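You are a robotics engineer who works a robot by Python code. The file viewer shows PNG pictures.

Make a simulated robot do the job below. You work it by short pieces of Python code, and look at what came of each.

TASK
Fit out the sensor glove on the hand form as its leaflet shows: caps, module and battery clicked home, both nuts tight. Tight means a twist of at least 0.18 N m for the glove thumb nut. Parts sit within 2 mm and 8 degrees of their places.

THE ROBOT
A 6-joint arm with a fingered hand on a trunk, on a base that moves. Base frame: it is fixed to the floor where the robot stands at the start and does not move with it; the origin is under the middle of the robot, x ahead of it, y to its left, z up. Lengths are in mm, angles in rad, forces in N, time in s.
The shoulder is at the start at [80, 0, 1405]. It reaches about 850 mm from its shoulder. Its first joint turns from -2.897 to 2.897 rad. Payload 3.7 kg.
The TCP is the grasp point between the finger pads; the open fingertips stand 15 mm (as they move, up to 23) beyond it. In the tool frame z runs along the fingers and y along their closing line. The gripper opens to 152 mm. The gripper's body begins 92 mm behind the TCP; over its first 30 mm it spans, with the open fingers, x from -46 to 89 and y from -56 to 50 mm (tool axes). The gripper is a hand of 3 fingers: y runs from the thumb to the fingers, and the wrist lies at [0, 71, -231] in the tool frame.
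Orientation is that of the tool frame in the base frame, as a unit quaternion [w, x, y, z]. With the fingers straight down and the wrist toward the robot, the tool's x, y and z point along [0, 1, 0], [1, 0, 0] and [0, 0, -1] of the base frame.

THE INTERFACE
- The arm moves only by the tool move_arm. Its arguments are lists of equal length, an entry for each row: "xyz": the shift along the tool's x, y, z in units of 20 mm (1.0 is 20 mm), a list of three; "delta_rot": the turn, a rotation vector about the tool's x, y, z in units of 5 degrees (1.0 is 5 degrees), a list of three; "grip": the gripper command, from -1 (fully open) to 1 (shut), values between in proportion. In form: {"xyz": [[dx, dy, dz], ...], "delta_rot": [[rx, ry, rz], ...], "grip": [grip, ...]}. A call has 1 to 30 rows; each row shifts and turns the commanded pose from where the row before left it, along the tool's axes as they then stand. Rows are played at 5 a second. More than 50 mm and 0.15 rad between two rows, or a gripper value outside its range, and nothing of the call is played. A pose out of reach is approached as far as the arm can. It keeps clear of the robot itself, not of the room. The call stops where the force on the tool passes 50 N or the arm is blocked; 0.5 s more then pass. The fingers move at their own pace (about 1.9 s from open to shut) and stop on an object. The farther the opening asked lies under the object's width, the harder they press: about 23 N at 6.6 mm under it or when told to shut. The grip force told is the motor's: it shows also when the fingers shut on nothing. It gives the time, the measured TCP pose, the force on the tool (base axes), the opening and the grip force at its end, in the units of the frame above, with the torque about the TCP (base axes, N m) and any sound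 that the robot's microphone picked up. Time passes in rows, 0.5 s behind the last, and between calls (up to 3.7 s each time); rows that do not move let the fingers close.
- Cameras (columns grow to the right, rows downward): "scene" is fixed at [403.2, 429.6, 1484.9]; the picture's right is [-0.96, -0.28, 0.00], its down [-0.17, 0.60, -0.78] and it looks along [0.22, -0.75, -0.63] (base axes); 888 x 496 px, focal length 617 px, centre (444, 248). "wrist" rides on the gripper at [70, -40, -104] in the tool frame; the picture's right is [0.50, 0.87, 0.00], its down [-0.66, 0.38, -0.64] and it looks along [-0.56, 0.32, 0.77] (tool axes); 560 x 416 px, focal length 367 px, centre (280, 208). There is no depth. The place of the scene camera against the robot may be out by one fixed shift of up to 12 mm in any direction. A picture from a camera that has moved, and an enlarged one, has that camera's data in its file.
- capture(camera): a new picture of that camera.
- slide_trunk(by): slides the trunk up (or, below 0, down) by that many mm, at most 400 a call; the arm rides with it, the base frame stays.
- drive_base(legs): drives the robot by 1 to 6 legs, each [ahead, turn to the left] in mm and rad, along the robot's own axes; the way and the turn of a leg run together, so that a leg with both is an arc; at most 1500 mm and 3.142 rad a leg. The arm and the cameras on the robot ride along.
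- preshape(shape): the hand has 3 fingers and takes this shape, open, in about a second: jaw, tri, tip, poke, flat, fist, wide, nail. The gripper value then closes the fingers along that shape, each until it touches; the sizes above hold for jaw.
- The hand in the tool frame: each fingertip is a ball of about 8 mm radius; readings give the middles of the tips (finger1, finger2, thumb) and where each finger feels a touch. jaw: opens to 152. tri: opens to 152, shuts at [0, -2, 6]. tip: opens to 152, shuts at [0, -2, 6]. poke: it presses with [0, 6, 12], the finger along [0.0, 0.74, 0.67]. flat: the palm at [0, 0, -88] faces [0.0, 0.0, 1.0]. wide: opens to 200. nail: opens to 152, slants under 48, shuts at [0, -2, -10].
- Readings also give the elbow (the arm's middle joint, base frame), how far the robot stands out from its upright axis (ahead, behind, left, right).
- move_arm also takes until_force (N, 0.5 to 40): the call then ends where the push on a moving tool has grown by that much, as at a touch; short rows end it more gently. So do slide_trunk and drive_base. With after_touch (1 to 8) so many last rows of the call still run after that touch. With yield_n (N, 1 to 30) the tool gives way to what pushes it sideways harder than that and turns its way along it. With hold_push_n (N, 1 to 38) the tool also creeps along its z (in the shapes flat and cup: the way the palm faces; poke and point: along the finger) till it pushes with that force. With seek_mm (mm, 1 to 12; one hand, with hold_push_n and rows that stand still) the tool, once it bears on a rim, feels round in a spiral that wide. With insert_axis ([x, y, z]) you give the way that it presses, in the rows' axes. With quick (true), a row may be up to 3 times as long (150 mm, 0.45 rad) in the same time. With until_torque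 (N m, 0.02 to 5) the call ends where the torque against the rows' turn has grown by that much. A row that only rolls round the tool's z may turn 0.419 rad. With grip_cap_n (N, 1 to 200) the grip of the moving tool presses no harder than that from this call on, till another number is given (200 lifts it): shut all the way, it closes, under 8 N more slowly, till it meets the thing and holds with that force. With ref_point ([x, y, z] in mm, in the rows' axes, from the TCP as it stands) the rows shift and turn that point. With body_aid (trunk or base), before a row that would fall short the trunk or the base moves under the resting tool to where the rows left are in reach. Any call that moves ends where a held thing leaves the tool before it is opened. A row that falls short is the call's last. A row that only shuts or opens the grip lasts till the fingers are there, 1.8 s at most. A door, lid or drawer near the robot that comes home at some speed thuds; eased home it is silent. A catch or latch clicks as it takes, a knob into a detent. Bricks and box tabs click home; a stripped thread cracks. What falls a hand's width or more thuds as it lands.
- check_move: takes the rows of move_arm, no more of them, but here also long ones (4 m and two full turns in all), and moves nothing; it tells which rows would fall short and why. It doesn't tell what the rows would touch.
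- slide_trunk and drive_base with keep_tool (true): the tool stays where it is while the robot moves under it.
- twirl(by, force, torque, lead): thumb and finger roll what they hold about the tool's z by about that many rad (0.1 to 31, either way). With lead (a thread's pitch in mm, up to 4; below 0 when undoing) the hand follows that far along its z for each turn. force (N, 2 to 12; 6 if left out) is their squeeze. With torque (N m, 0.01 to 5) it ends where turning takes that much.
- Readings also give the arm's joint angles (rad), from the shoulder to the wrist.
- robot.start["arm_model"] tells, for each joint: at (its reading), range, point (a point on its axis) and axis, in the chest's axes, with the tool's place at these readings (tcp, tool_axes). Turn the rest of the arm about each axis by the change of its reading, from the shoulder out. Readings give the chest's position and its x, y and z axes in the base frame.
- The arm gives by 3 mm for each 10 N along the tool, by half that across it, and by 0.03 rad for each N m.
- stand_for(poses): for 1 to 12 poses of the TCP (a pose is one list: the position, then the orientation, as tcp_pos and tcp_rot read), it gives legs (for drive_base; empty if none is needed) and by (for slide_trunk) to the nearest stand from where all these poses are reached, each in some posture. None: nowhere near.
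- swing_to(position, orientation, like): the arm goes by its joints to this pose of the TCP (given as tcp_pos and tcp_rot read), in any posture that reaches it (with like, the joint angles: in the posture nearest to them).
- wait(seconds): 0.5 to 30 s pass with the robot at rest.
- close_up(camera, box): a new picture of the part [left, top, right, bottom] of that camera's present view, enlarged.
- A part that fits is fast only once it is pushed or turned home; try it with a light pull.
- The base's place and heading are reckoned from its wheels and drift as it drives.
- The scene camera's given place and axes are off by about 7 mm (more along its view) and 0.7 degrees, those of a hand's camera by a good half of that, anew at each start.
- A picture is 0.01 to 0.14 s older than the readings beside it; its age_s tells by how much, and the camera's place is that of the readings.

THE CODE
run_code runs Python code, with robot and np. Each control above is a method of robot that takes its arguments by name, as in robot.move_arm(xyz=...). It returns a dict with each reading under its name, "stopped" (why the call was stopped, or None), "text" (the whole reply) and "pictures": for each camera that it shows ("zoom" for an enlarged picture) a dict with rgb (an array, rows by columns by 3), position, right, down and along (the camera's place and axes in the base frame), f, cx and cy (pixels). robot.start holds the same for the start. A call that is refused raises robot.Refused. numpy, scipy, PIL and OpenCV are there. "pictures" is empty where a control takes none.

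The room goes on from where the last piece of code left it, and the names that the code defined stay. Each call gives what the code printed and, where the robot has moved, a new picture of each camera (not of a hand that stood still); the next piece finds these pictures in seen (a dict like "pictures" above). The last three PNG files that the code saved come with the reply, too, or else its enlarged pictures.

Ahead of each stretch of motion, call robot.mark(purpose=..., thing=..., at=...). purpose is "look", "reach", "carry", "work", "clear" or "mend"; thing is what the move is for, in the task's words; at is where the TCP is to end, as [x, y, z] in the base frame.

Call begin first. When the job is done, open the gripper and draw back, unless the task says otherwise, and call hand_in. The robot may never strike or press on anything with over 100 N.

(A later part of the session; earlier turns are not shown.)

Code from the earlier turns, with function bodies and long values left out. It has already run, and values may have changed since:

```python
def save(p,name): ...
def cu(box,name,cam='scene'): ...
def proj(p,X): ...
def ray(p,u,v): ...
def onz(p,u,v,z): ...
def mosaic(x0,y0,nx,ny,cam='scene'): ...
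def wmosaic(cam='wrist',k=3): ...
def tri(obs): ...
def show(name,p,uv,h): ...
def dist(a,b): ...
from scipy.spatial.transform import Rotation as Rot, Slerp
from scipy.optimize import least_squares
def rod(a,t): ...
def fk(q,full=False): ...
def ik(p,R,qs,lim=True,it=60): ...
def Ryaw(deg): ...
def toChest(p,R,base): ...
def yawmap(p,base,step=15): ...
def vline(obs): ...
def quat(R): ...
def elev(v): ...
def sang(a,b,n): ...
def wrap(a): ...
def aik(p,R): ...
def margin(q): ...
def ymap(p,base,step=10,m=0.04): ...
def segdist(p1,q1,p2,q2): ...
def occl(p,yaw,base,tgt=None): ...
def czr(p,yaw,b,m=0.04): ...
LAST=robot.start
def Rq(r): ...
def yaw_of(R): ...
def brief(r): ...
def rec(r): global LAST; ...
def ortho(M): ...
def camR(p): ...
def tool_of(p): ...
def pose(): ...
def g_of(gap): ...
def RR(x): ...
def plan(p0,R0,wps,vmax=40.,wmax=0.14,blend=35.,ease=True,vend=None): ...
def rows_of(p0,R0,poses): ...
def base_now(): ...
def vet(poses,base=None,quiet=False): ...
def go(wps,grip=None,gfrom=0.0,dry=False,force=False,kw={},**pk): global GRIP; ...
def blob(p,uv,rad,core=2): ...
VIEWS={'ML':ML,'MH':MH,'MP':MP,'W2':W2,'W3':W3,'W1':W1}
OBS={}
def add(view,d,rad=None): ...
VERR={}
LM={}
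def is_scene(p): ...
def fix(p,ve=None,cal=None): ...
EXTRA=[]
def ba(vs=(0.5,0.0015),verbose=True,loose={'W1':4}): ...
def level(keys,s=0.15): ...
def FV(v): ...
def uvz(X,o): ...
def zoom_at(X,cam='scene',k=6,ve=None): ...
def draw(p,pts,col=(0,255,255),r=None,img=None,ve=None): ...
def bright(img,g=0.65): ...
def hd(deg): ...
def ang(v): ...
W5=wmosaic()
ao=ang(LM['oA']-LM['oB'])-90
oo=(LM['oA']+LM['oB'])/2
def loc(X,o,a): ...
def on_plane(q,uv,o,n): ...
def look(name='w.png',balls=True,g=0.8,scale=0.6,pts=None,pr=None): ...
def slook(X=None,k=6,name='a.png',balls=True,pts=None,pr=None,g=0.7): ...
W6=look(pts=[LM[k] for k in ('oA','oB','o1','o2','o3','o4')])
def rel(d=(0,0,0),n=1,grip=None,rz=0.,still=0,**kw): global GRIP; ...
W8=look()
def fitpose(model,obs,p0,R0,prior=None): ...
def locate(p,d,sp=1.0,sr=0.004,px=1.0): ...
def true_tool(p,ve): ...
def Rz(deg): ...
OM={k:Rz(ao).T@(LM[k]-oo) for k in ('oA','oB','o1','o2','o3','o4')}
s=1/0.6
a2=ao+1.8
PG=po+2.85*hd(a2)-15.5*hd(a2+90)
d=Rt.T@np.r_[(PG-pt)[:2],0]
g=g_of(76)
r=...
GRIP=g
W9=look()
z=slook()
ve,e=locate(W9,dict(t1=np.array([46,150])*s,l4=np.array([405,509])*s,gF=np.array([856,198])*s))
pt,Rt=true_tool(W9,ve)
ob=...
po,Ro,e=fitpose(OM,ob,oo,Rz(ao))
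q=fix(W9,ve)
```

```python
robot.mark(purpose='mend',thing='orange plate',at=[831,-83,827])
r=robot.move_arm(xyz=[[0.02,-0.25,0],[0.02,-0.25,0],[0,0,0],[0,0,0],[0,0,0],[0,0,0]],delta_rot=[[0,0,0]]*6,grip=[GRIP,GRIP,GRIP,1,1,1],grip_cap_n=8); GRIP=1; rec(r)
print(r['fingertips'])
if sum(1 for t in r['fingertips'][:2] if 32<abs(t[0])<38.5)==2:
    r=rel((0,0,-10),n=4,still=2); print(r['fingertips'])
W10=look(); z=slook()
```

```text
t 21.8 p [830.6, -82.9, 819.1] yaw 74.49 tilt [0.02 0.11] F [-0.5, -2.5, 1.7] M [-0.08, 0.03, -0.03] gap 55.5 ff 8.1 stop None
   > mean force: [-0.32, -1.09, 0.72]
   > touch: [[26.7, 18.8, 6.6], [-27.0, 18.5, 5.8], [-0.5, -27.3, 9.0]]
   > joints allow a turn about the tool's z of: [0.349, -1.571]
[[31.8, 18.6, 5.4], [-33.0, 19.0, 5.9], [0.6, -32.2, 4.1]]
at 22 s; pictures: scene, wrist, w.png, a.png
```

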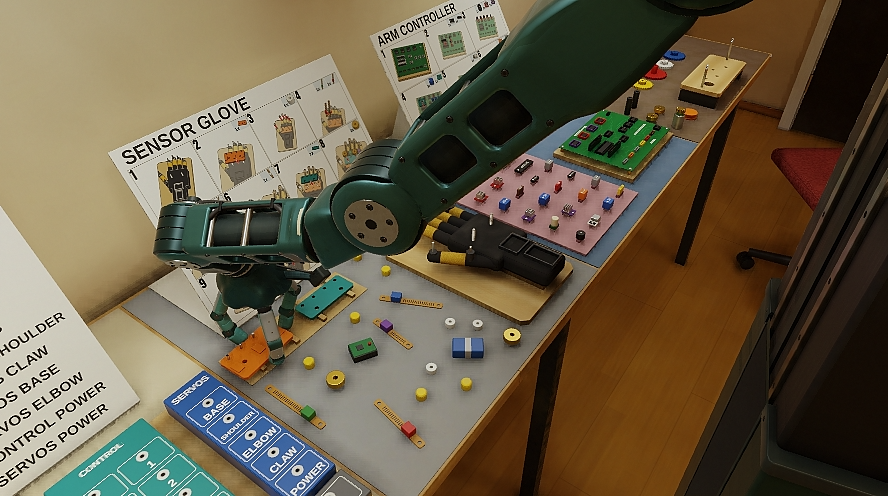

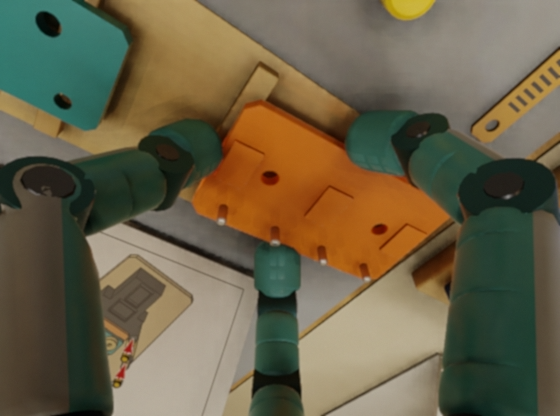

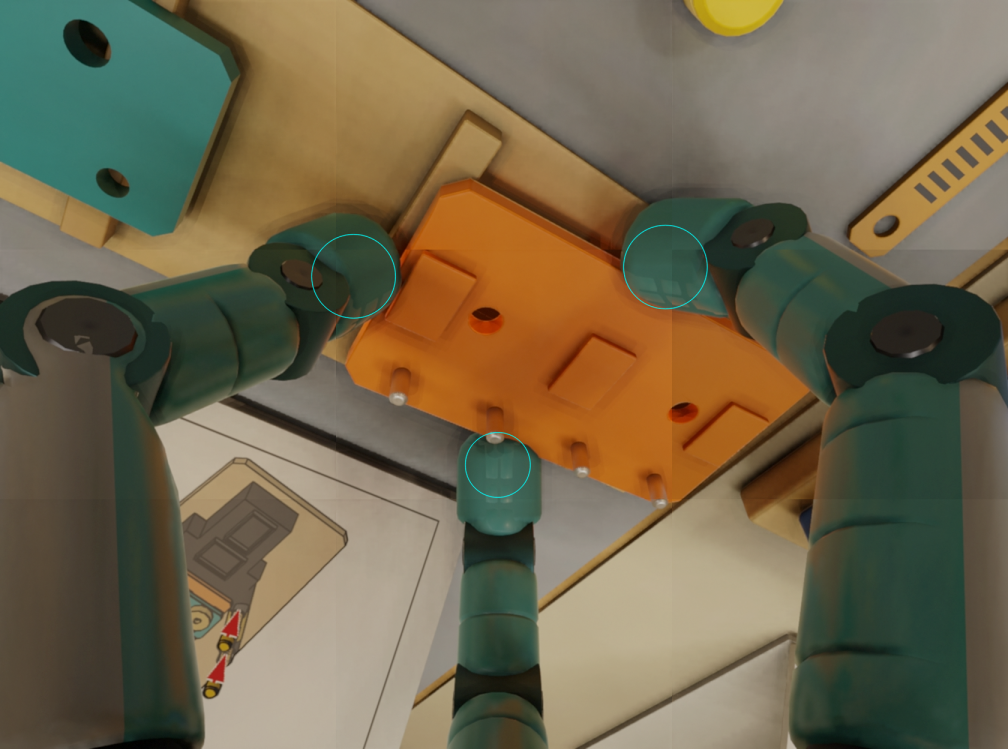

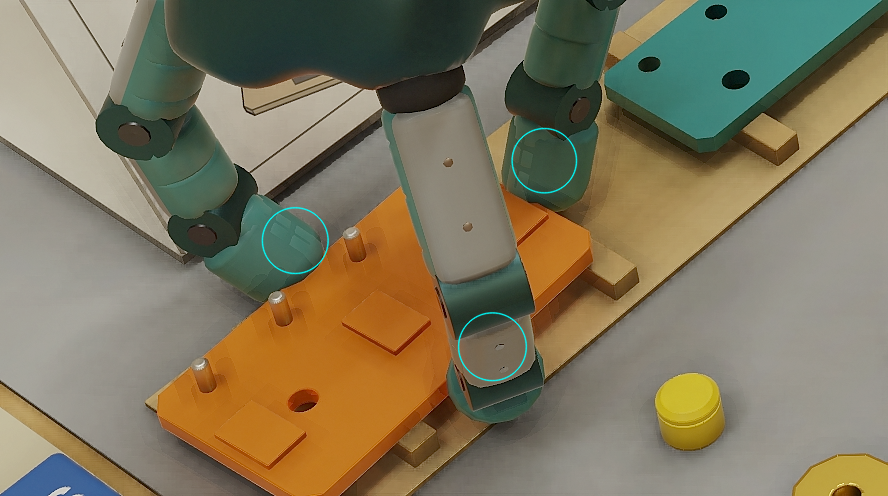

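```python
robot.mark(purpose='carry',thing='orange plate',at=[580,-385,870])
r=rel((0,0,-14),n=5,still=2); print(r['fingertips'])
W10=look(); z=slook()
```

```text
t 23.7 p [830.0, -83.7, 831.4] yaw 74.49 tilt [0.05 0.34] F [0.1, 0.4, -0.1] M [0.02, -0.02, 0.0] gap 55.7 ff 7.9 stop None
   > mean force: [0.03, -0.14, -0.11]
   > touch: [[26.7, 18.2, 5.7], [-27.3, 18.7, 6.3], [-1.0, -25.5, 5.3]]
   > joints allow a turn about the tool's z of: [0.524, -1.571]
[[31.8, 18.6, 5.4], [-33.0, 19.0, 5.9], [0.6, -32.2, 4.1]]
at 24 s; pictures: scene, wrist, w.png, a.png
```

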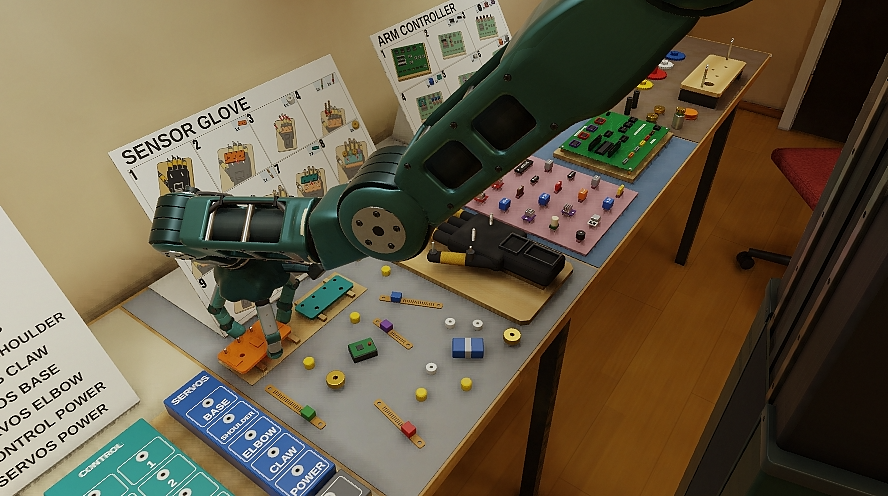

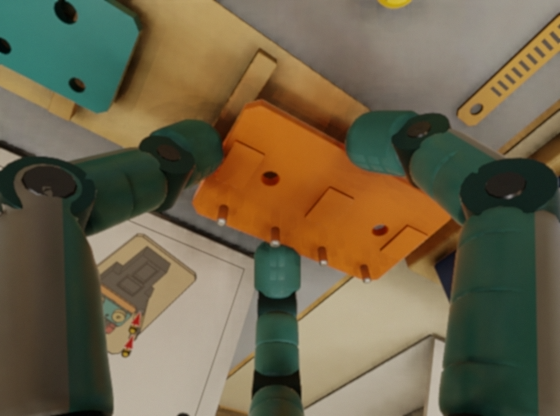

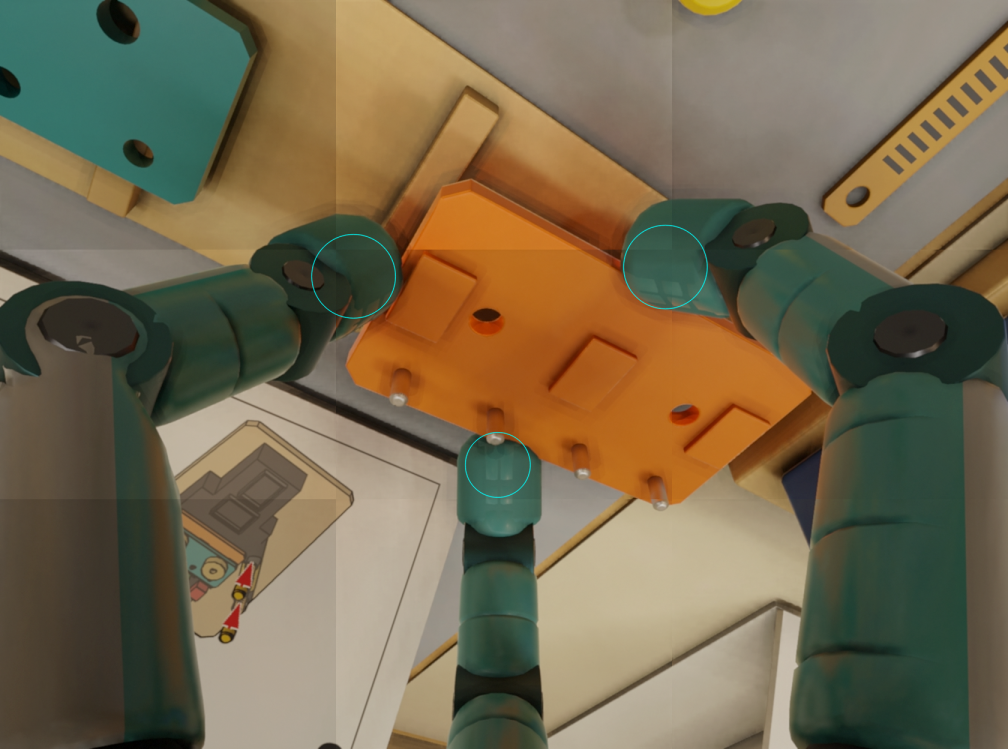

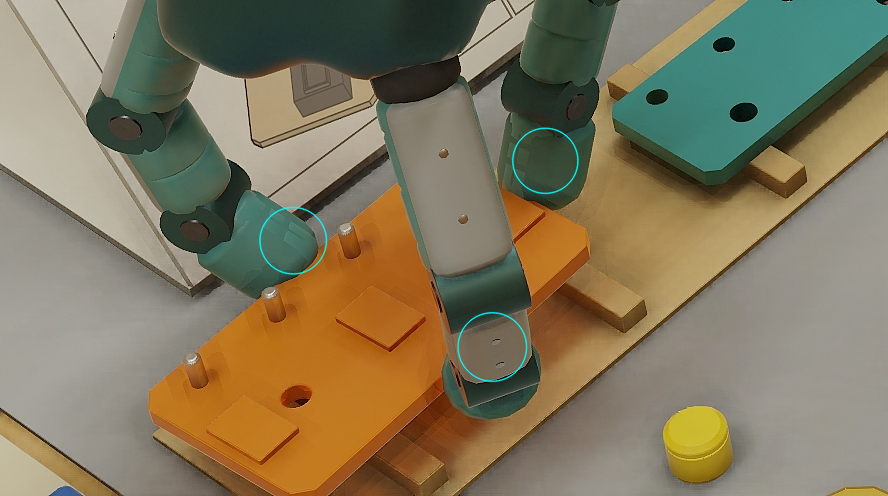

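```python
EXTRA.append(lambda X,cal,ve: (np.mean([X[k][2] for k in ('bc1','bc2','bc3','bc4')])-800.7)/0.3)
VIEWS['W6']=W6
add('W6',{k:np.array(v)*s for k,v in dict(o4=(369,334),o3=(461,376),o2=(546,413),o1=(624,447),l4=(438,486),bc4=(614,456)).items()})
add('W6',{k:np.array(v)*s for k,v in dict(tA=(110,39),t1=(132,167)).items()},26)
for k in ('oA','oB'): OBS.pop(('W5',k))
add('W5',dict(oB=(819,199),oA=(993,498)))
ba()
for k in ('oA','oB','o1','sA','sB','tA','tB','bN','bc3','pI','sp1','n1'): print(k,LM[k],end='; ')
ao=ang(LM['oA']-LM['oB'])-90; oo=(LM['oA']+LM['oB'])/2
AF=ang(LM['sA']-LM['sB'])-90; OF=(LM['sA']+LM['sB'])/2; print('\nform',OF,AF)
def zon(q,uv,xy):
    d=ray(q,*uv); t=((np.array(xy[:2])-q['position'][:2])@d[:2])/(d[:2]@d[:2]); return q['position'][2]+t*d[2]
print('stud base',zon(FV('MH'),(771,327),LM['sA']),zon(FV('MH'),(876,232),LM['sB']),zon(FV('W2'),(768,256),LM['sB']),zon(FV('W2'),(1037,301),LM['sA']))
print('post top',zon(FV('MH'),(450,223),LM['pI']),zon(FV('MH'),(529,398),LM['pT']),zon(FV('MH'),(753,402),LM['pB']),zon(FV('W3'),(693,246),LM['pT']),zon(FV('W2'),(1231,259),LM['pB']))
print('rim',[loc(tri([(FV('MH'),a),(FV('W2'),b)])[0],OF,AF) for a,b in [((921,361),(1083,59)),((1003,285),(836,15))]])
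ve,e=locate(W10,{k:np.array(v)*s for k,v in dict(tA=(118,22),t1=(138,153),gF=(857,196),l4=(439,485)).items()}); print(ve[:3],np.degrees(ve[3:]),e)
pt,Rt=true_tool(W10,ve); print('tool',pt,yaw_of(Rt),np.degrees(Rt[:2,2]))
ob=[(fix(W10,ve),{k:np.array(v)*s for k,v in dict(oB=(487,321),oA=(684,414),o4=(398,399),o3=(495,439),o2=(582,474),o1=(661,507)).items()}),(fix(z),dict(o1=(192,357),o2=(270,291),o3=(345,227),oA=(296,396)))]
po,Ro,e=fitpose(OM,ob,pt,Rz(ao)); print(po,np.degrees(Rot.from_matrix(Rz(ao).T@Ro).as_rotvec()),e)
HP,HR=Rt.T@(po-pt),Rt.T@Ro; print('in tool',HP)
```

```text
scene [-12.09   5.2   -2.51] [-0.22 -0.18 -0.37] +- [2.69 2.65 2.1 ]
wrist [ 0.37  0.79 -5.95] [ 0.21  0.2  -0.24] +- [1.   0.95 0.73] [0.11 0.1  0.13]
ML rms 1.55 worst m2 3.3
MH rms 0.64 worst wN 1.8
MP rms 1.08 worst bc3 2.0
W2 rms 0.52 worst m2 1.9 [0.27 0.   0.64] [ 0.02 -0.01 -0.01]
W3 rms 0.54 worst m2 1.7 [-0.68 -0.06 -1.47] [-0.02  0.01  0.01]
W1 rms 0.11 worst sp1 0.2 [ 0.52 -0.65  0.21] [0.14 0.12 0.08]
W4 rms 0.43 worst bc4 1.3 [0.35 0.5  0.34] [-0.01 -0.04  0.  ]
W5 rms 0.48 worst o3 0.8 [ 0.1  -0.27  0.3 ] [-0.    0.    0.03]
W6 rms 0.50 worst o3 0.8 [-0.17 -0.12 -0.14] [ 0.02  0.03 -0.03]
oA [838.65 -41.5  812.21]; oB [822.65 -93.02 812.16]; o1 [862.34 -39.48 820.47]; sA [ 592.53 -346.74  872.68]; sB [ 574.66 -397.94  872.68]; tA [ 792.54 -161.17  812.16]; tB [ 774.83 -212.36  812.07]; bN [ 706.88 -222.59  800.99]; bc3 [818.24  -8.28 801.1 ]; pI [ 693.74 -372.58  865.39]; sp1 [ 730.58 -453.18  808.16]; n1 [709.16 -44.92 811.69]; 
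form [ 583.59 -372.34  872.68] -19.240359803300194
stud base 851.6594880615435 851.59214230014 851.4142469215667 851.7108780769488
post top 847.433595384226 846.942669766881 854.6466376157435 846.2695353303665 856.6238338484891
rim [array([-45.26,  21.56, 857.22]), array([-45.07, -21.22, 856.6 ])]
[ 1.26  0.22 -0.73] [-0.03  0.31 -0.07] 1.0030166604959732
tool [830.72 -82.49 831.42] 74.36830897006472 [-0.1   0.19]
[836.11 -59.87 825.88] [-0.24 -0.77  1.45] 0.6392755832278353
in tool [ 0.89 23.22  5.61]
at 24 s; pictures: none, as the robot has not moved
```

```python
EST=[pt.copy(),Rt.copy()]
def flat(R): return Ryaw(yaw_of(R))
# tilt: mean of what the readings and pictures gave since the last turn
EST[1]=Rot.from_rotvec(np.radians([0.15,0,0])).as_matrix()@flat(Rt)
def blend_est(r,a):
    p1,R1=pose(); pm=(p1+np.array(r['tcp_pos']))/2; dv=(Rot.from_matrix(R1@EST[1].T).as_rotvec()+Rot.from_matrix(Rq(r)@EST[1].T).as_rotvec())/2
    print('   read-est',pm-EST[0],np.degrees(dv))
    EST[0]=EST[0]+a*(pm-EST[0]); EST[1]=Rot.from_rotvec(a*dv).as_matrix()@EST[1]
def brief(r):
    R=Rq(r)
    print('t',r['time'],'p',r['tcp_pos'],'yaw %.1f'%yaw_of(R),'F',r['force'],'M',r['moment'],'gap',r['finger_gap'],'ff',r['finger_force'],'tips',r['fingertips'])
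    known=('time','tcp_pos','tcp_rot','force:','moment','finger_gap','finger_force','shape','fingertips','joint angles','elbow','trunk travel','robot x','stands out','chest','joints allow')
    for l in r['text'].split('\n'):
        if l.strip() and not l.startswith(known): print('   >',l[:200])
def go(wps,grip=None,gfrom=0.0,dry=False,force=False,kw={},still=0,pre=[],**pk):
    global GRIP
    p0,R0=EST; poses=plan(p0,R0,wps,**pk); ok=vet(poses)
    poses=[(p0,R0)]*len(pre)+poses+[poses[-1]]*still
    xyz,rot=rows_of(p0,R0,poses); n=len(xyz)-len(pre); g0=pre[-1] if pre else GRIP
    g=list(pre)+[g0 if (grip is None or i<gfrom*n) else grip for i in range(n)]
    if dry or not (ok or force):
        print('NOT MOVED'); print(robot.check_move(xyz=xyz[:30],delta_rot=rot[:30],grip=g[:30])['text']); return None
    for i in range(0,len(xyz),30):
        r=robot.move_arm(xyz=xyz[i:i+30],delta_rot=rot[i:i+30],grip=g[i:i+30],**kw)
        if r['stopped']: break
    GRIP=g[-1]; rec(r)
    L=sum(np.linalg.norm(x) for x in xyz)*20
    EST[0],EST[1]=poses[-1][0].copy(),poses[-1][1].copy()
    if r['stopped']:
        pm=(pose()[0]+np.array(r['tcp_pos']))/2; i=int(np.argmin([np.linalg.norm(p-pm) for p,_ in poses]))
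        d=poses[i][0]-(poses[i-1][0] if i else p0); d/=max(np.linalg.norm(d),1e-9)
        EST[0]=poses[i][0]+d*((pm-poses[i][0])@d); EST[1]=poses[i][1].copy()
    blend_est(r,0.4 if L>80 else 0.1)
    return r
def aim(target_p,target_yaw,HP,HR):
    """level tool pose that puts the held part at target"""
    R0=Ryaw(0); a=ang((R0@HR)[:,0]); R=Ryaw(target_yaw-a); return np.array(target_p)-R@HP,R
tp,tR=aim([OF[0],OF[1],872.7+6+6],AF,HP,HR); print(tp,yaw_of(tR))
robot.mark(purpose='carry',thing='orange plate',at=[tp[0],tp[1],868])
r=go([((EST[0][0]-15,EST[0][1]-12,880),74),((700,-240,903),72),((tp[0]+10,tp[1]+12,900),tR),(tp,tR)],vmax=36)
PINS=['pI','pM','pR','pL','pT','pB','sA','sB']
W11=look(balls=False,pts=[LM[k] for k in PINS],scale=1)
z=slook(balls=False,pts=[LM[k] for k in PINS],X=OF)
```

```text
[ 576.85 -394.58  890.31] 70.92782613615782
rows 15 min margin 0.17 at 3 max jump 0.18 q_end [ 0.82  0.23  0.    1.62 -0.56 -1.43 -2.22]
t 27.2 p [577.4, -395.1, 888.2] yaw 70.8 F [0.6, 0.6, 1.0] M [-0.02, -0.01, -0.03] gap 54.9 ff 8.7 tips [[31.8, 18.6, 5.4], [-33.0, 19.0, 5.9], [0.1, -32.0, 5.7]]
   > touch: [[25.9, 19.2, 5.8], [-28.4, 18.7, 5.3], [-0.8, -26.4, 6.6]]
   read-est [ 1.48 -0.93 -1.69] [ 0.16  0.08 -0.14]
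at 27 s; pictures: scene, wrist, w.png, a.png
```

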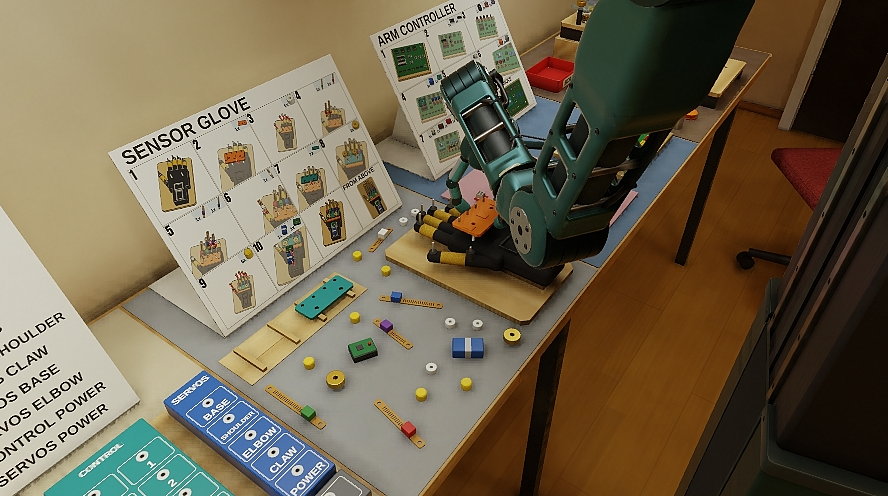

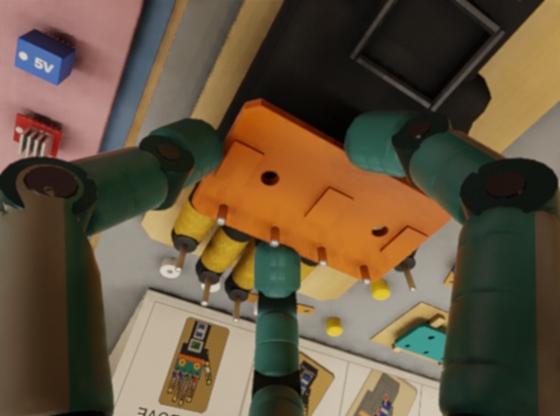

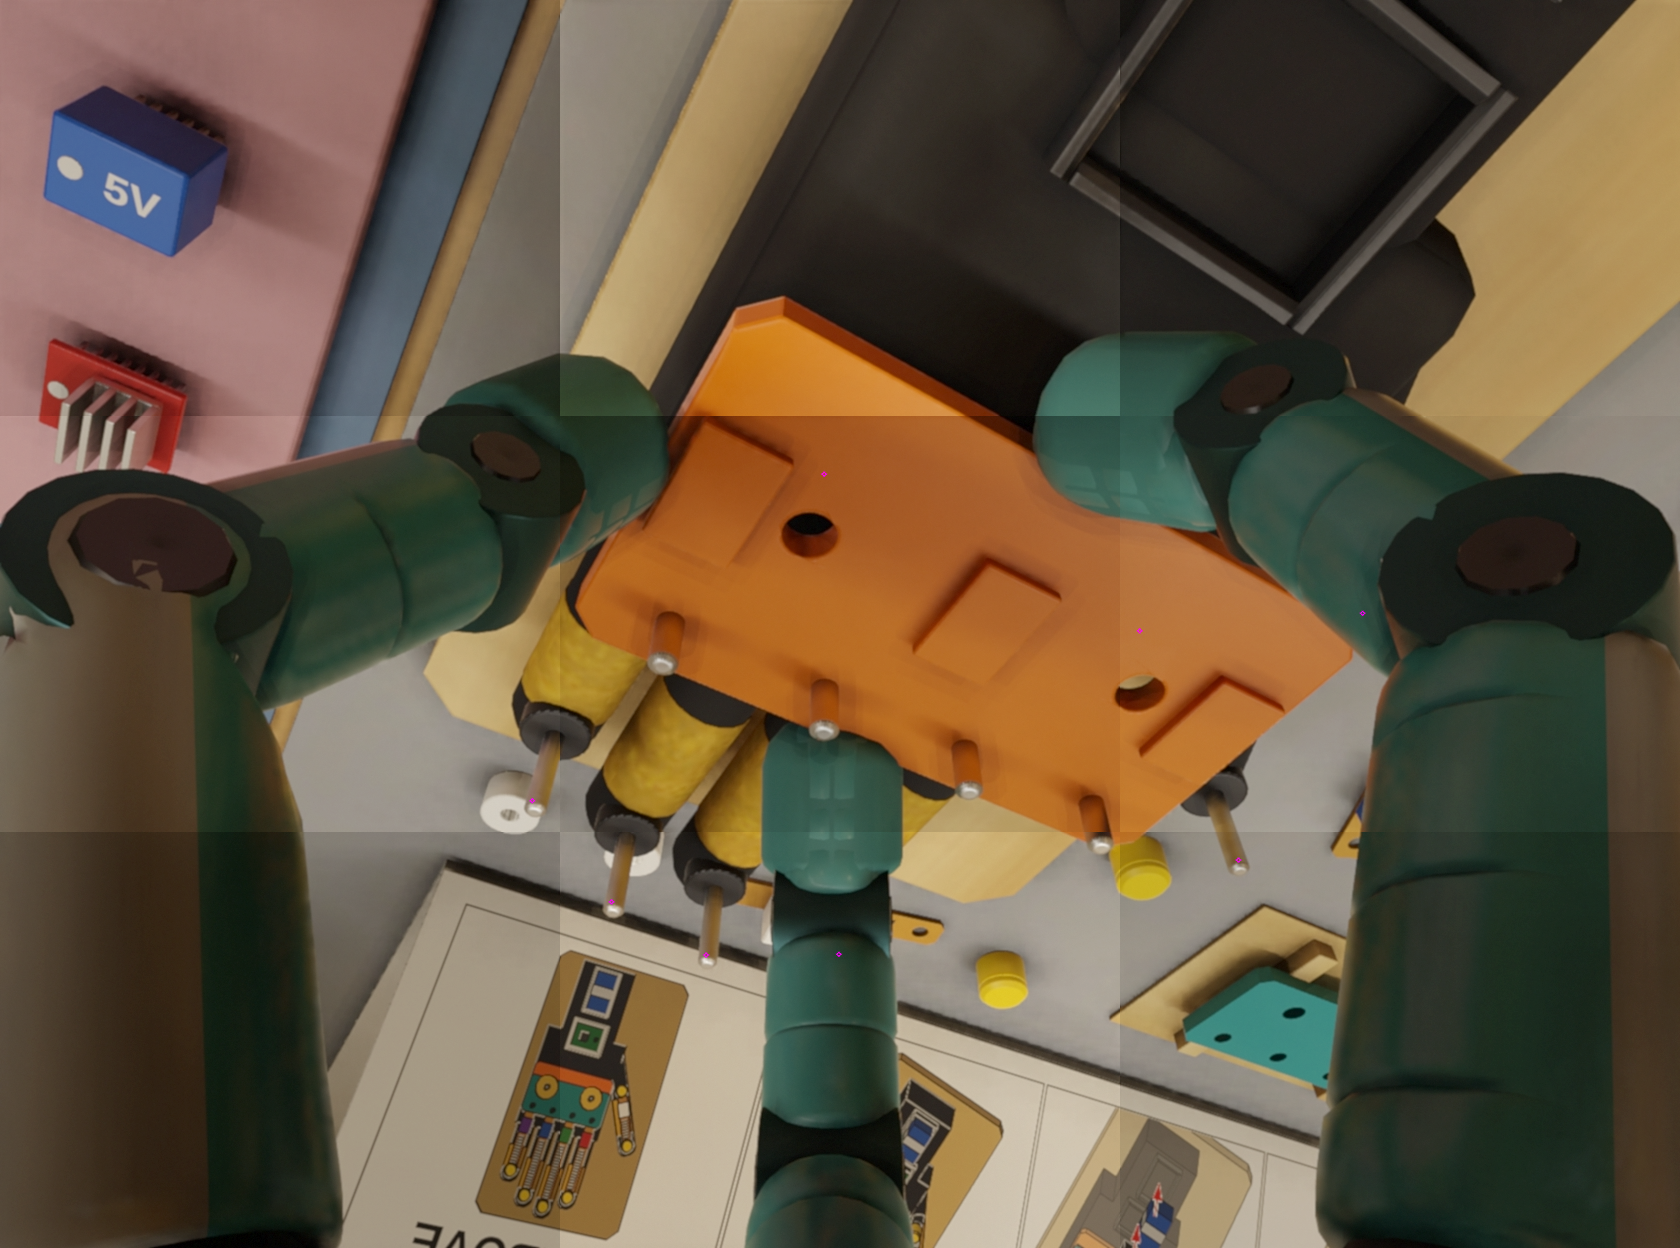

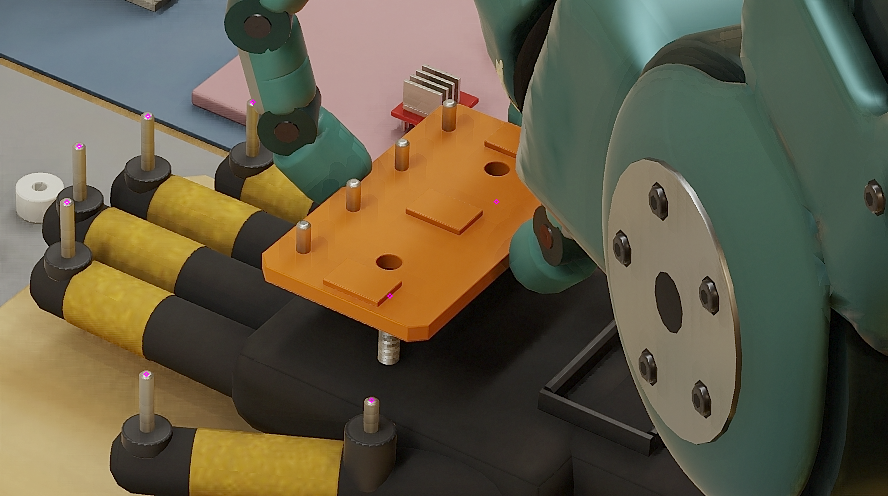

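```python
VIEWS['W11']=W11
add('W11',dict(pL=(534,808),pR=(613,910),pM=(708,962),pT=(1239,868),l0=(467,905),l1=(1046,1084),bc1=(1264,905),bc2=(1112,1017),k1=(1052,171),k2=(1299,333)))
add('W11',dict(sp1=(510,815),wF=(920,931),tB=(1294,1013),t4=(1222,1038),t3=(1278,1057)),8); add('W11',dict(d_b3=(70,167)),13)
add('MH',dict(k1=(1003,285),k2=(921,361))); add('W2',dict(k1=(836,15),k2=(1083,59)))
ba()
def upd_form():
    global AF,OF
    AF=ang(LM['sA']-LM['sB'])-90; OF=(LM['sA']+LM['sB'])/2
upd_form(); print(OF,AF)
ao=ang(LM['oA']-LM['oB'])-90; oo=(LM['oA']+LM['oB'])/2; OM={k:Rz(ao).T@(LM[k]-oo) for k in OM}; print(OM)
ve=VERR['W11']; pt,Rt=true_tool(W11,ve); print('tool',pt,yaw_of(Rt),np.degrees(Rt[:2,2]),'est',EST[0],yaw_of(EST[1]))
ob=[(fix(W11,ve),dict(oB=(809,535),oA=(1140,693),o4=(662,663),o3=(824,730),o2=(968,790),o1=(1101,845))),(fix(z),dict(o1=(302,224),o2=(353,183),o3=(402,143),o4=(449,103),oA=(389,262),oB=(497,169)))]
po,Ro,e=fitpose(OM,ob,pt,Rz(AF)); print(loc(po,OF,AF),np.degrees(Rot.from_matrix(Rz(AF).T@Ro).as_rotvec()),e)
print('in tool',Rt.T@(po-pt))
```

```text
scene [-12.36   6.99   0.18] [-0.16 -0.19 -0.39] +- [2.52 2.48 1.84]
wrist [ 0.92  0.39 -5.48] [ 0.21  0.29 -0.28] +- [0.95 0.86 0.68] [0.1  0.09 0.1 ]
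ML rms 1.69 worst l1 3.7
MH rms 1.01 worst k1 2.5
MP rms 1.20 worst bc3 2.1
W2 rms 0.95 worst l1 3.3 [0.65 0.15 0.61] [ 0.03 -0.03  0.01]
W3 rms 0.64 worst m2 1.8 [-0.24  0.01 -1.54] [-0.04 -0.    0.03]
W1 rms 0.15 worst sp1 0.2 [ 0.39 -0.18  0.1 ] [0.26 0.16 0.08]
W4 rms 0.54 worst bc4 1.4 [0.63 0.55 0.35] [-0.01 -0.05  0.  ]
W5 rms 0.47 worst o3 0.8 [ 0.06 -0.1   0.42] [0.01 0.01 0.02]
W6 rms 0.47 worst o3 0.8 [-0.38 -0.27  0.07] [ 0.01  0.02 -0.04]
W11 rms 67.53 worst l1 270.1 [-0.76 -0.31 -0.3 ] [ 0.    0.04 -0.01]
[ 583.97 -371.37  872.39] -19.164297593721116
{'oA': array([ 0.  , 26.88,  0.03]), 'oB': array([  0.  , -26.88,  -0.03]), 'o1': array([21.91, 35.68,  8.38]), 'o2': array([21.99, 11.63,  8.44]), 'o3': array([ 21.99, -12.25,   8.55]), 'o4': array([ 21.79, -36.1 ,   8.47])}
tool [ 578.5  -396.22  888.76] 70.80265458618757 [-0.11  0.2 ] est [ 577.44 -394.95  889.64] 70.87347599127452
[  1.94  -1.34 882.54] [0.51 0.44 0.13] 1.2129563607775118
in tool [ 1.04 23.91  6.29]
at 27 s; pictures: none, as the robot has not moved
```

```python
OBS[('W11','l2')]=OBS.pop(('W11','l1'))
ba(); upd_form(); print(OF,AF)
ao=ang(LM['oA']-LM['oB'])-90; oo=(LM['oA']+LM['oB'])/2; OM={k:Rz(ao).T@(LM[k]-oo) for k in OM}; print(OM)
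ve=VERR['W11']; pt,Rt=true_tool(W11,ve); print('tool',pt,yaw_of(Rt),np.degrees(Rt[:2,2]),'est',EST[0],yaw_of(EST[1]))
ob=[(fix(W11,ve),ob[0][1]),(fix(z),ob[1][1])]
po,Ro,e=fitpose(OM,ob,pt,Rz(AF)); print(loc(po,OF,AF),np.degrees(Rot.from_matrix(Rz(AF).T@Ro).as_rotvec()),e)
print('in tool',Rt.T@(po-pt))
for k in ('oA','oB'): print(k,[loc(onz(q,*d[k],po[2]),OF,AF) for q,d in ob])
```

```text
scene [-11.98   5.69  -0.63] [-0.22 -0.2  -0.43] +- [2.52 2.48 1.83]
wrist [ 1.01  0.44 -5.6 ] [ 0.22  0.26 -0.29] +- [0.95 0.86 0.68] [0.1  0.09 0.1 ]
ML rms 1.50 worst m2 3.4
MH rms 1.02 worst k2 2.7
MP rms 1.14 worst bc3 2.1
W2 rms 0.68 worst m2 2.0 [0.71 0.15 0.63] [ 0.02 -0.02 -0.01]
W3 rms 0.57 worst m2 1.7 [-0.28 -0.03 -1.46] [-0.03  0.01  0.02]
W1 rms 0.14 worst pL 0.2 [ 0.27 -0.2   0.22] [0.24 0.13 0.08]
W4 rms 0.51 worst bc4 1.4 [0.61 0.54 0.36] [-0.   -0.04  0.  ]
W5 rms 0.48 worst o3 0.8 [ 0.08 -0.11  0.41] [0.   0.01 0.03]
W6 rms 0.49 worst o3 0.8 [-0.38 -0.26  0.01] [ 0.02  0.03 -0.03]
W11 rms 0.66 worst bc2 1.5 [-0.76 -0.27 -0.28] [-0.01  0.    0.  ]
[ 583.85 -371.38  872.71] -19.17017915591326
{'oA': array([-0.  , 26.9 ,  0.02]), 'oB': array([ -0.  , -26.9 ,  -0.02]), 'o1': array([21.95, 35.79,  8.28]), 'o2': array([22.04, 11.72,  8.34]), 'o3': array([ 22.05, -12.2 ,   8.45]), 'o4': array([ 21.85, -36.08,   8.37])}
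tool [ 578.5  -396.18  888.78] 70.81024077390269 [-0.07  0.19] est [ 577.44 -394.95  889.64] 70.87347599127452
[  1.89  -1.35 882.82] [0.42 0.32 0.06] 0.9974061485125171
in tool [ 1.2  23.81  6.02]
oA [array([  1.99,  25.87, 882.82]), array([  1.61,  25.83, 882.82])]
oB [array([  1.81, -28.47, 882.82]), array([  1.22, -28.17, 882.82])]
at 27 s; pictures: none, as the robot has not moved
```

```python
EST[0]=pt.copy(); EST[1]=Rt.copy()
tp=pt-1.7*hd(AF)+1.25*hd(AF+90)
robot.mark(purpose='carry',thing='orange plate',at=[tp[0],tp[1],868])
r=go([((tp[0],tp[1],887),Rt),((tp[0],tp[1],867.8),Rt)],vmax=2.6,ease=False,blend=0.3,kw=dict(until_force=3))
z=slook(balls=False,pts=[LM[k] for k in PINS],X=OF)
```

```text
rows 9 min margin 0.58 at 0 max jump 0.01 q_end [ 0.82  0.23  0.    1.54 -0.57 -1.37 -2.17]
t 29.5 p [575.6, -392.8, 869.4] yaw 70.8 F [-0.7, 0.5, 0.3] M [0.01, -0.02, 0.04] gap 55.1 ff 8.2 tips [[31.8, 18.1, 5.5], [-32.4, 18.5, 5.5], [0.1, -32.0, 5.7]]
   > touch: [[25.4, 17.4, 5.3], [-27.6, 19.1, 5.2], [-0.2, -25.4, 6.2]]
   read-est [-1.53  2.    0.97] [-0.05  0.01 -0.01]
at 29 s; pictures: scene, wrist, a.png
```

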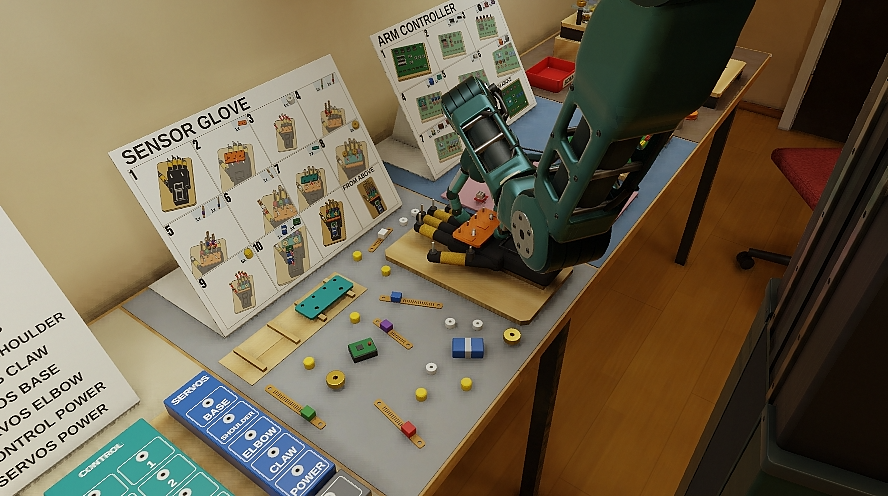

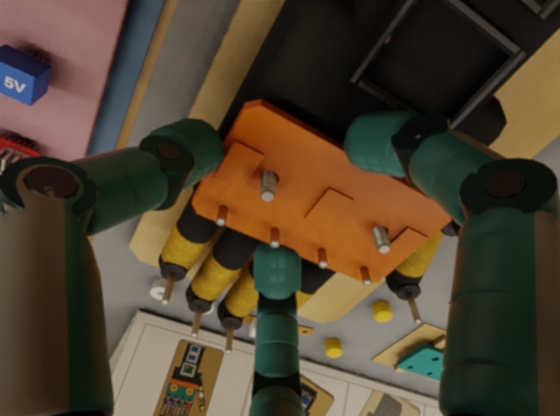

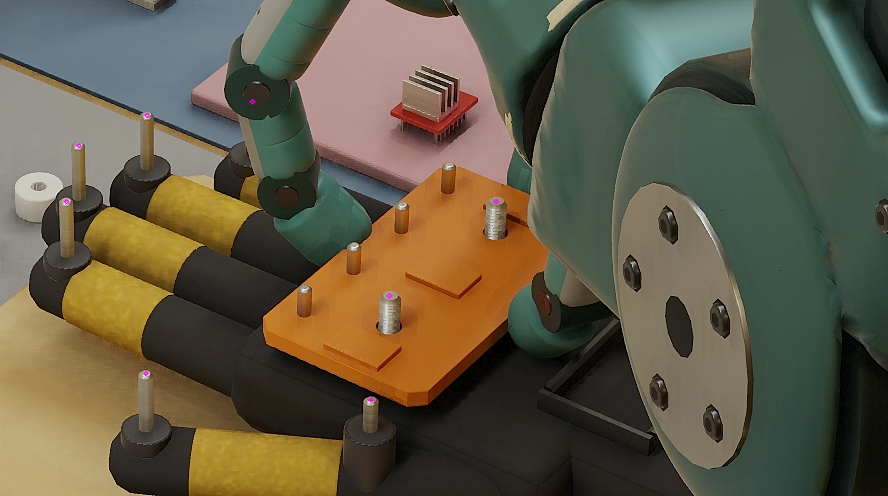

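```python
ZTAB=LM['bN'][2]-1.5; ZSP=(LM['sp1'][2]+LM['sp2'][2])/2; print(ZTAB,ZSP)
PART={}
for k,(v,uv) in dict(sp3=('MP',(1261,218)),sp4=('MP',(1426,229)),sp5=('MP',(1148,491))).items():
    PART[k]=onz(FV(v),*blob(VIEWS[v],uv,9),ZSP); print(k,PART[k],loc(PART[k],OF,AF))
for k in ('sp1','sp2'): PART[k]=LM[k].copy(); print(k,PART[k],loc(PART[k],OF,AF))
robot.mark(purpose='clear',thing='orange plate',at=[EST[0][0],EST[0][1],897])
r=go([((EST[0][0],EST[0][1],897),EST[1])],pre=[g_of(66)]*3,vmax=14)
X=PART['sp3']
robot.mark(purpose='reach',thing='white spacer',at=[X[0],X[1],816])
r=go([((X[0]-3,X[1]-50,897),92),((X[0],X[1],845),100)],grip=g_of(30),vmax=38)
W12=look(pts=[PART['sp3'],PART['sp4'],PART['sp5']],scale=1); z=slook(k=5)
```

```text
799.6818457899194 808.3026530600291
sp3 [ 588.56 -195.24  808.3 ] [-53.39 167.92 808.3 ]
sp4 [ 547.87 -203.53  808.3 ] [-89.1  146.72 808.3 ]
sp5 [ 589.45 -102.74  808.3 ] [-82.93 255.58 808.3 ]
sp1 [ 730.5  -451.77  808.29] [164.92 -27.78 808.29]
sp2 [ 742.56 -418.99  808.31] [165.55   7.14 808.31]
rows 4 min margin 0.55 at 3 max jump 0.04 q_end [ 0.82  0.24  0.    1.64 -0.56 -1.46 -2.23]
t 32.1 p [576.7, -392.5, 897.8] yaw 70.8 F [0.9, -0.6, 0.0] M [-0.02, -0.02, 0.0] gap 66.8 ff 0.1 tips [[35.9, 20.7, 6.6], [-37.1, 21.1, 6.4], [0.4, -41.9, 5.8]]
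   read-est [-0.17  1.78  1.07] [-0.04  0.01 -0.06]
rows 8 min margin 0.52 at 3 max jump 0.11 q_end [ 0.35 -0.23  0.    1.97 -0.56 -1.32 -2.19]
t 34.1 p [587.9, -194.6, 847.6] yaw 100.1 F [1.0, 0.6, 0.9] M [-0.01, 0.03, -0.01] gap 30.7 ff 0.0 tips [[19.6, 10.8, 6.0], [-19.7, 11.5, 6.0], [-0.2, -23.4, 6.0]]
   read-est [-0.38  1.19  2.67] [-0.31 -0.27  0.13]
at 34 s; pictures: scene, wrist, w.png, a.png
```

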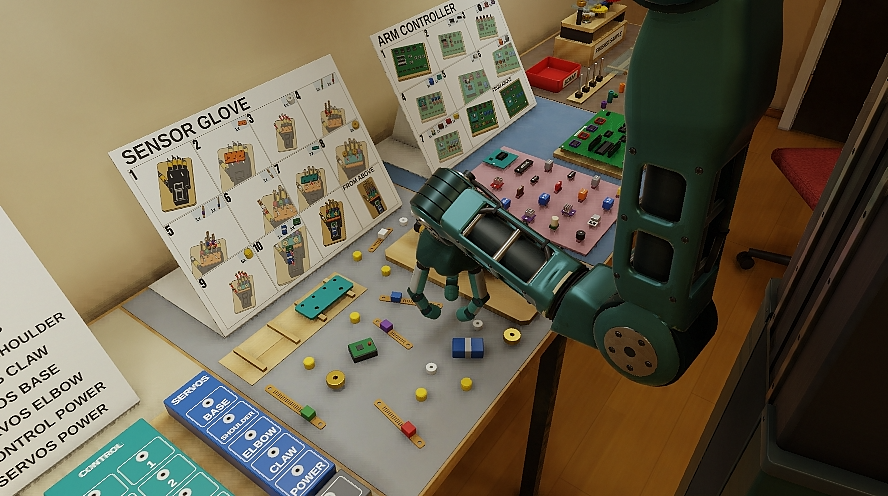

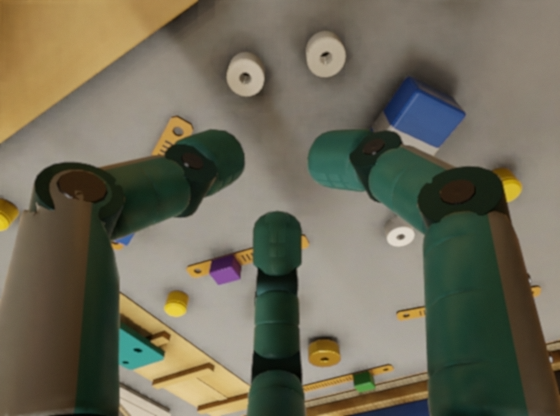

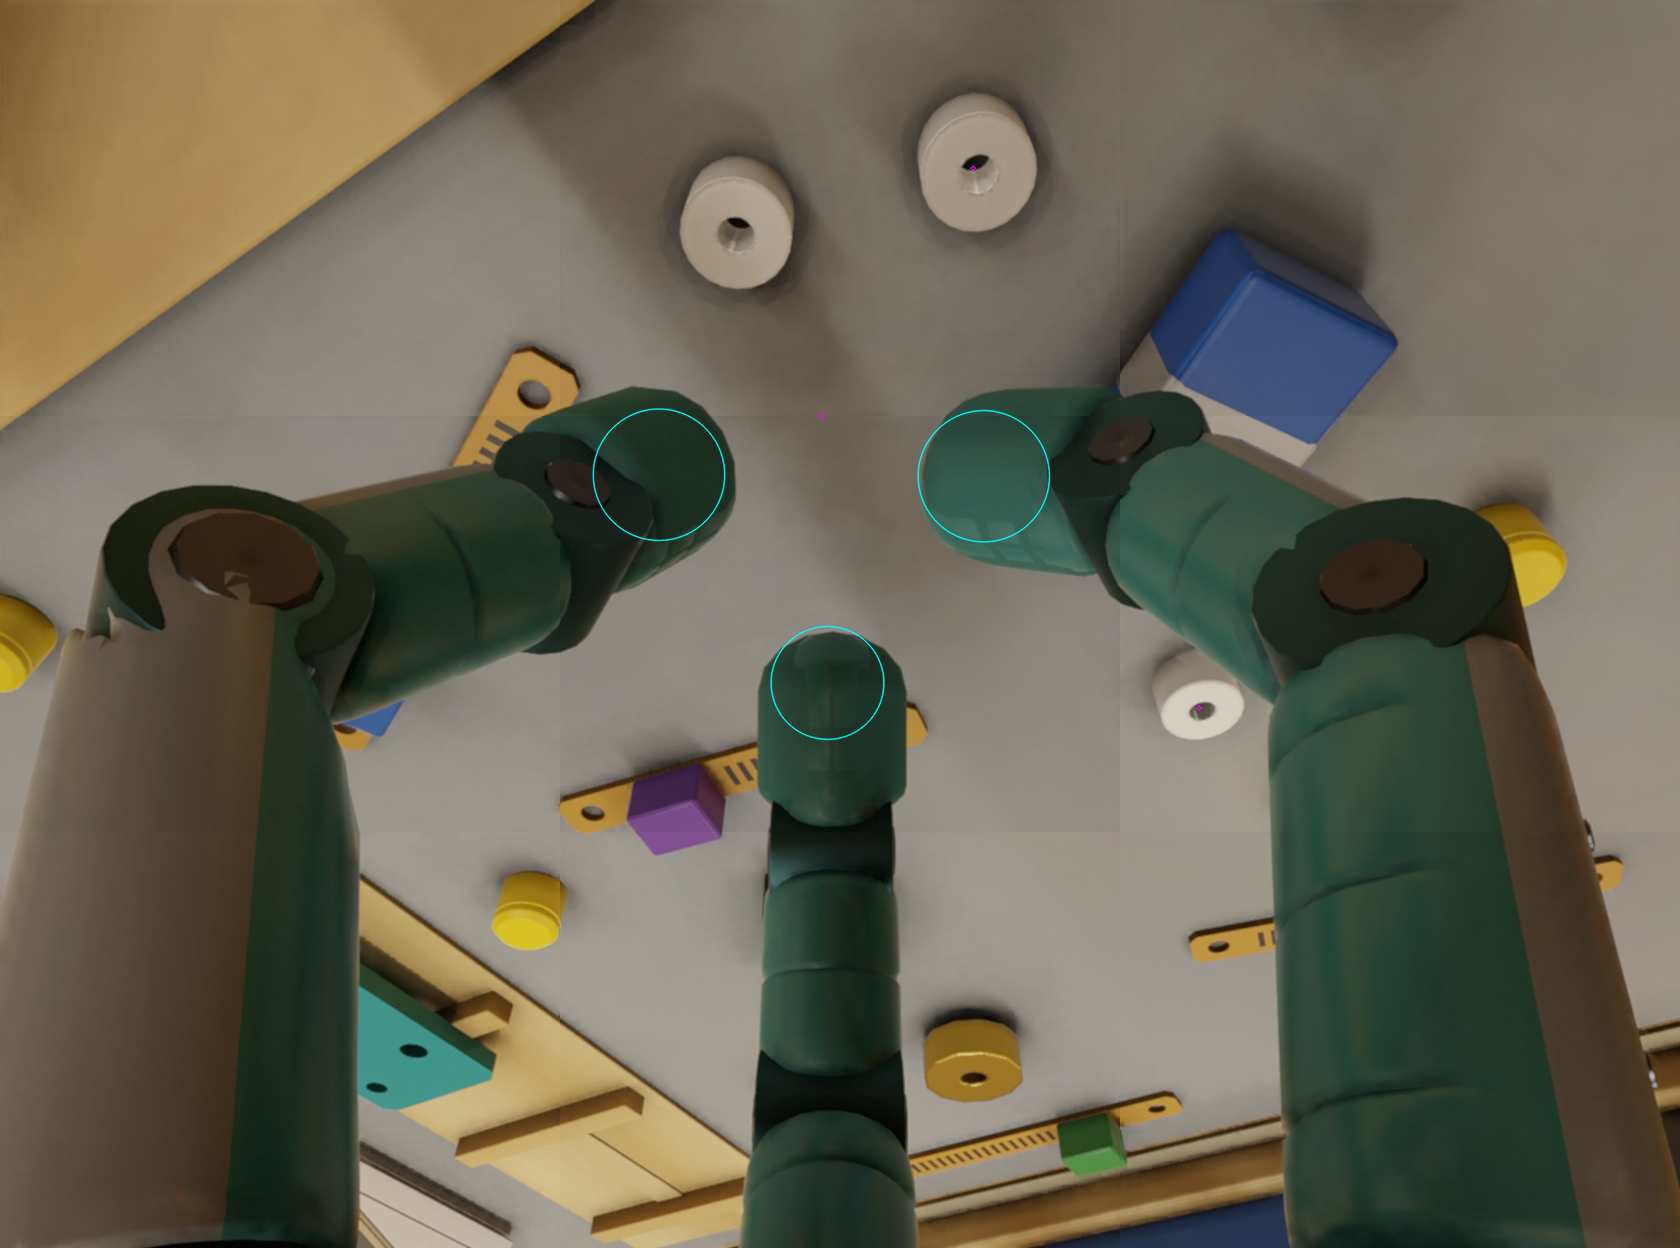

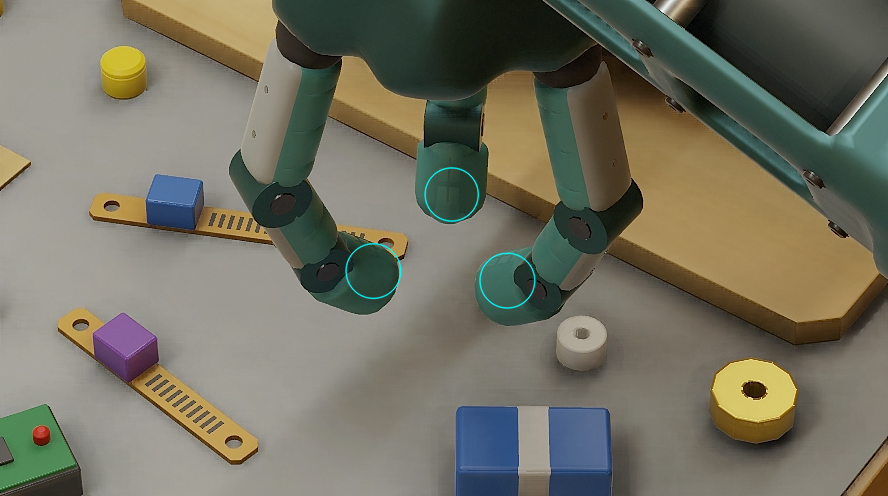

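```python
VIEWS['W12']=W12
add('W12',dict(bF=(534,393)),15); add('W12',dict(uN=(593,813),n1=(973,1077),gN=(1157,1109),rF=(1218,946),tA=(413,1050),t1=(376,1087)),10)
add('W12',dict(sp4=(977,174),sp5=(1202,711))); add('MP',dict(sp4=(1426,229),sp5=(1148,491)),9)
EXTRA[0]=level(['bF','bN','uF','uN','wF','wN','gF','rF','gN'],0.25); EXTRA[4]=level(['sp1','sp2','sp4','sp5'],0.3)
ba(); upd_form()
q=FV('W12'); pt,Rt=true_tool(W12,VERR['W12']); print('tool',pt,yaw_of(Rt),np.degrees(Rt[:2,2]),'est',EST[0],yaw_of(EST[1]),np.degrees(EST[1][:2,2]))
ZSP=LM['sp4'][2]; PART['sp3']=onz(q,736,235,ZSP); print(PART['sp3'],LM['sp4'],LM['sp5'],LM['bN'])
print('spacer dia',np.linalg.norm(onz(q,681,232,ZSP)-onz(q,793,235,ZSP)),'hole',np.linalg.norm(onz(q,718,235,ZSP)-onz(q,754,235,ZSP)))
# joint axes of the thumb and finger1 on their side faces (about 9.5 mm off the finger's plane)
def fj(Wv,uvs):
    q=fix(Wv); p,R=tool_of(Wv); out=[]
    for uv in uvs:
        X=R.T@(on_plane(q,uv,p+9.5*R[:,0],R[:,0])-p); out.append((round(-X[1],1),round(X[2],1)))
    return out
print(fj(W12,[(577,483),(246,558)]),fj(W11,[(506,456),(155,545)]),fj(W5,[(280,362),(-15,545)]))
zs=fix(z)
for uv in [(328,271),(281,205),(305,40)]:
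    d2=Rt@np.array([-0.866,0.5,0]); n2=Rt@np.array([0.5,0.866,0]); X=on_plane(zs,uv,pt+9.5*n2,n2)-pt; print(round(X@d2,1),round(X@Rt[:,2],1))
z2=slook(balls=False,X=OF,k=5)
```

```text
scene [-12.58   5.68  -0.23] [-0.24 -0.12 -0.41] +- [2.28 2.13 1.71]
wrist [ 1.4  -0.23 -6.09] [ 0.26  0.21 -0.22] +- [0.77 0.77 0.59] [0.08 0.08 0.09]
ML rms 1.50 worst m2 3.4
MH rms 1.03 worst k2 2.8
MP rms 0.95 worst bc3 2.0
W2 rms 0.68 worst m2 2.0 [0.63 0.11 0.63] [ 0.02 -0.01  0.  ]
W3 rms 0.58 worst m2 1.7 [-0.18  0.11 -1.47] [-0.02  0.01  0.02]
W1 rms 0.14 worst sp1 0.2 [-0.72 -0.73  0.23] [0.21 0.16 0.09]
W4 rms 0.51 worst bc4 1.4 [0.69 0.77 0.38] [ 0.01 -0.03  0.01]
W5 rms 0.47 worst o3 0.8 [0.07 0.15 0.43] [0.01 0.01 0.03]
W6 rms 0.49 worst o3 0.8 [-0.29 -0.46  0.01] [ 0.02  0.03 -0.03]
W11 rms 0.66 worst bc2 1.5 [-0.81  0.05 -0.23] [ 0.01 -0.    0.01]
W12 rms 0.17 worst bF 0.3 [-0.08 -0.69 -0.09] [-0.03 -0.02 -0.04]
tool [ 588.37 -194.18  847.64] 100.12181815962896 [ 0.29 -0.32] est [ 588.4  -194.76  846.07] 100.05167943443824 [ 0.11 -0.12]
[ 573.92 -222.7   808.13] [ 547.08 -203.64  808.13] [ 588.8  -102.92  808.12] [ 705.57 -221.75  801.28]
spacer dia 15.112564862305994 hole 4.868339487749176
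[(np.float64(33.5), np.float64(-15.4)), (np.float64(54.4), np.float64(-42.4))] [(np.float64(40.6), np.float64(-16.3)), (np.float64(59.8), np.float64(-44.5))] [(np.float64(61.4), np.float64(-17.5)), (np.float64(67.7), np.float64(-50.1))]
40.4 -8.8
54.2 -40.1
46.1 -98.0
at 34 s; pictures: a.png
```

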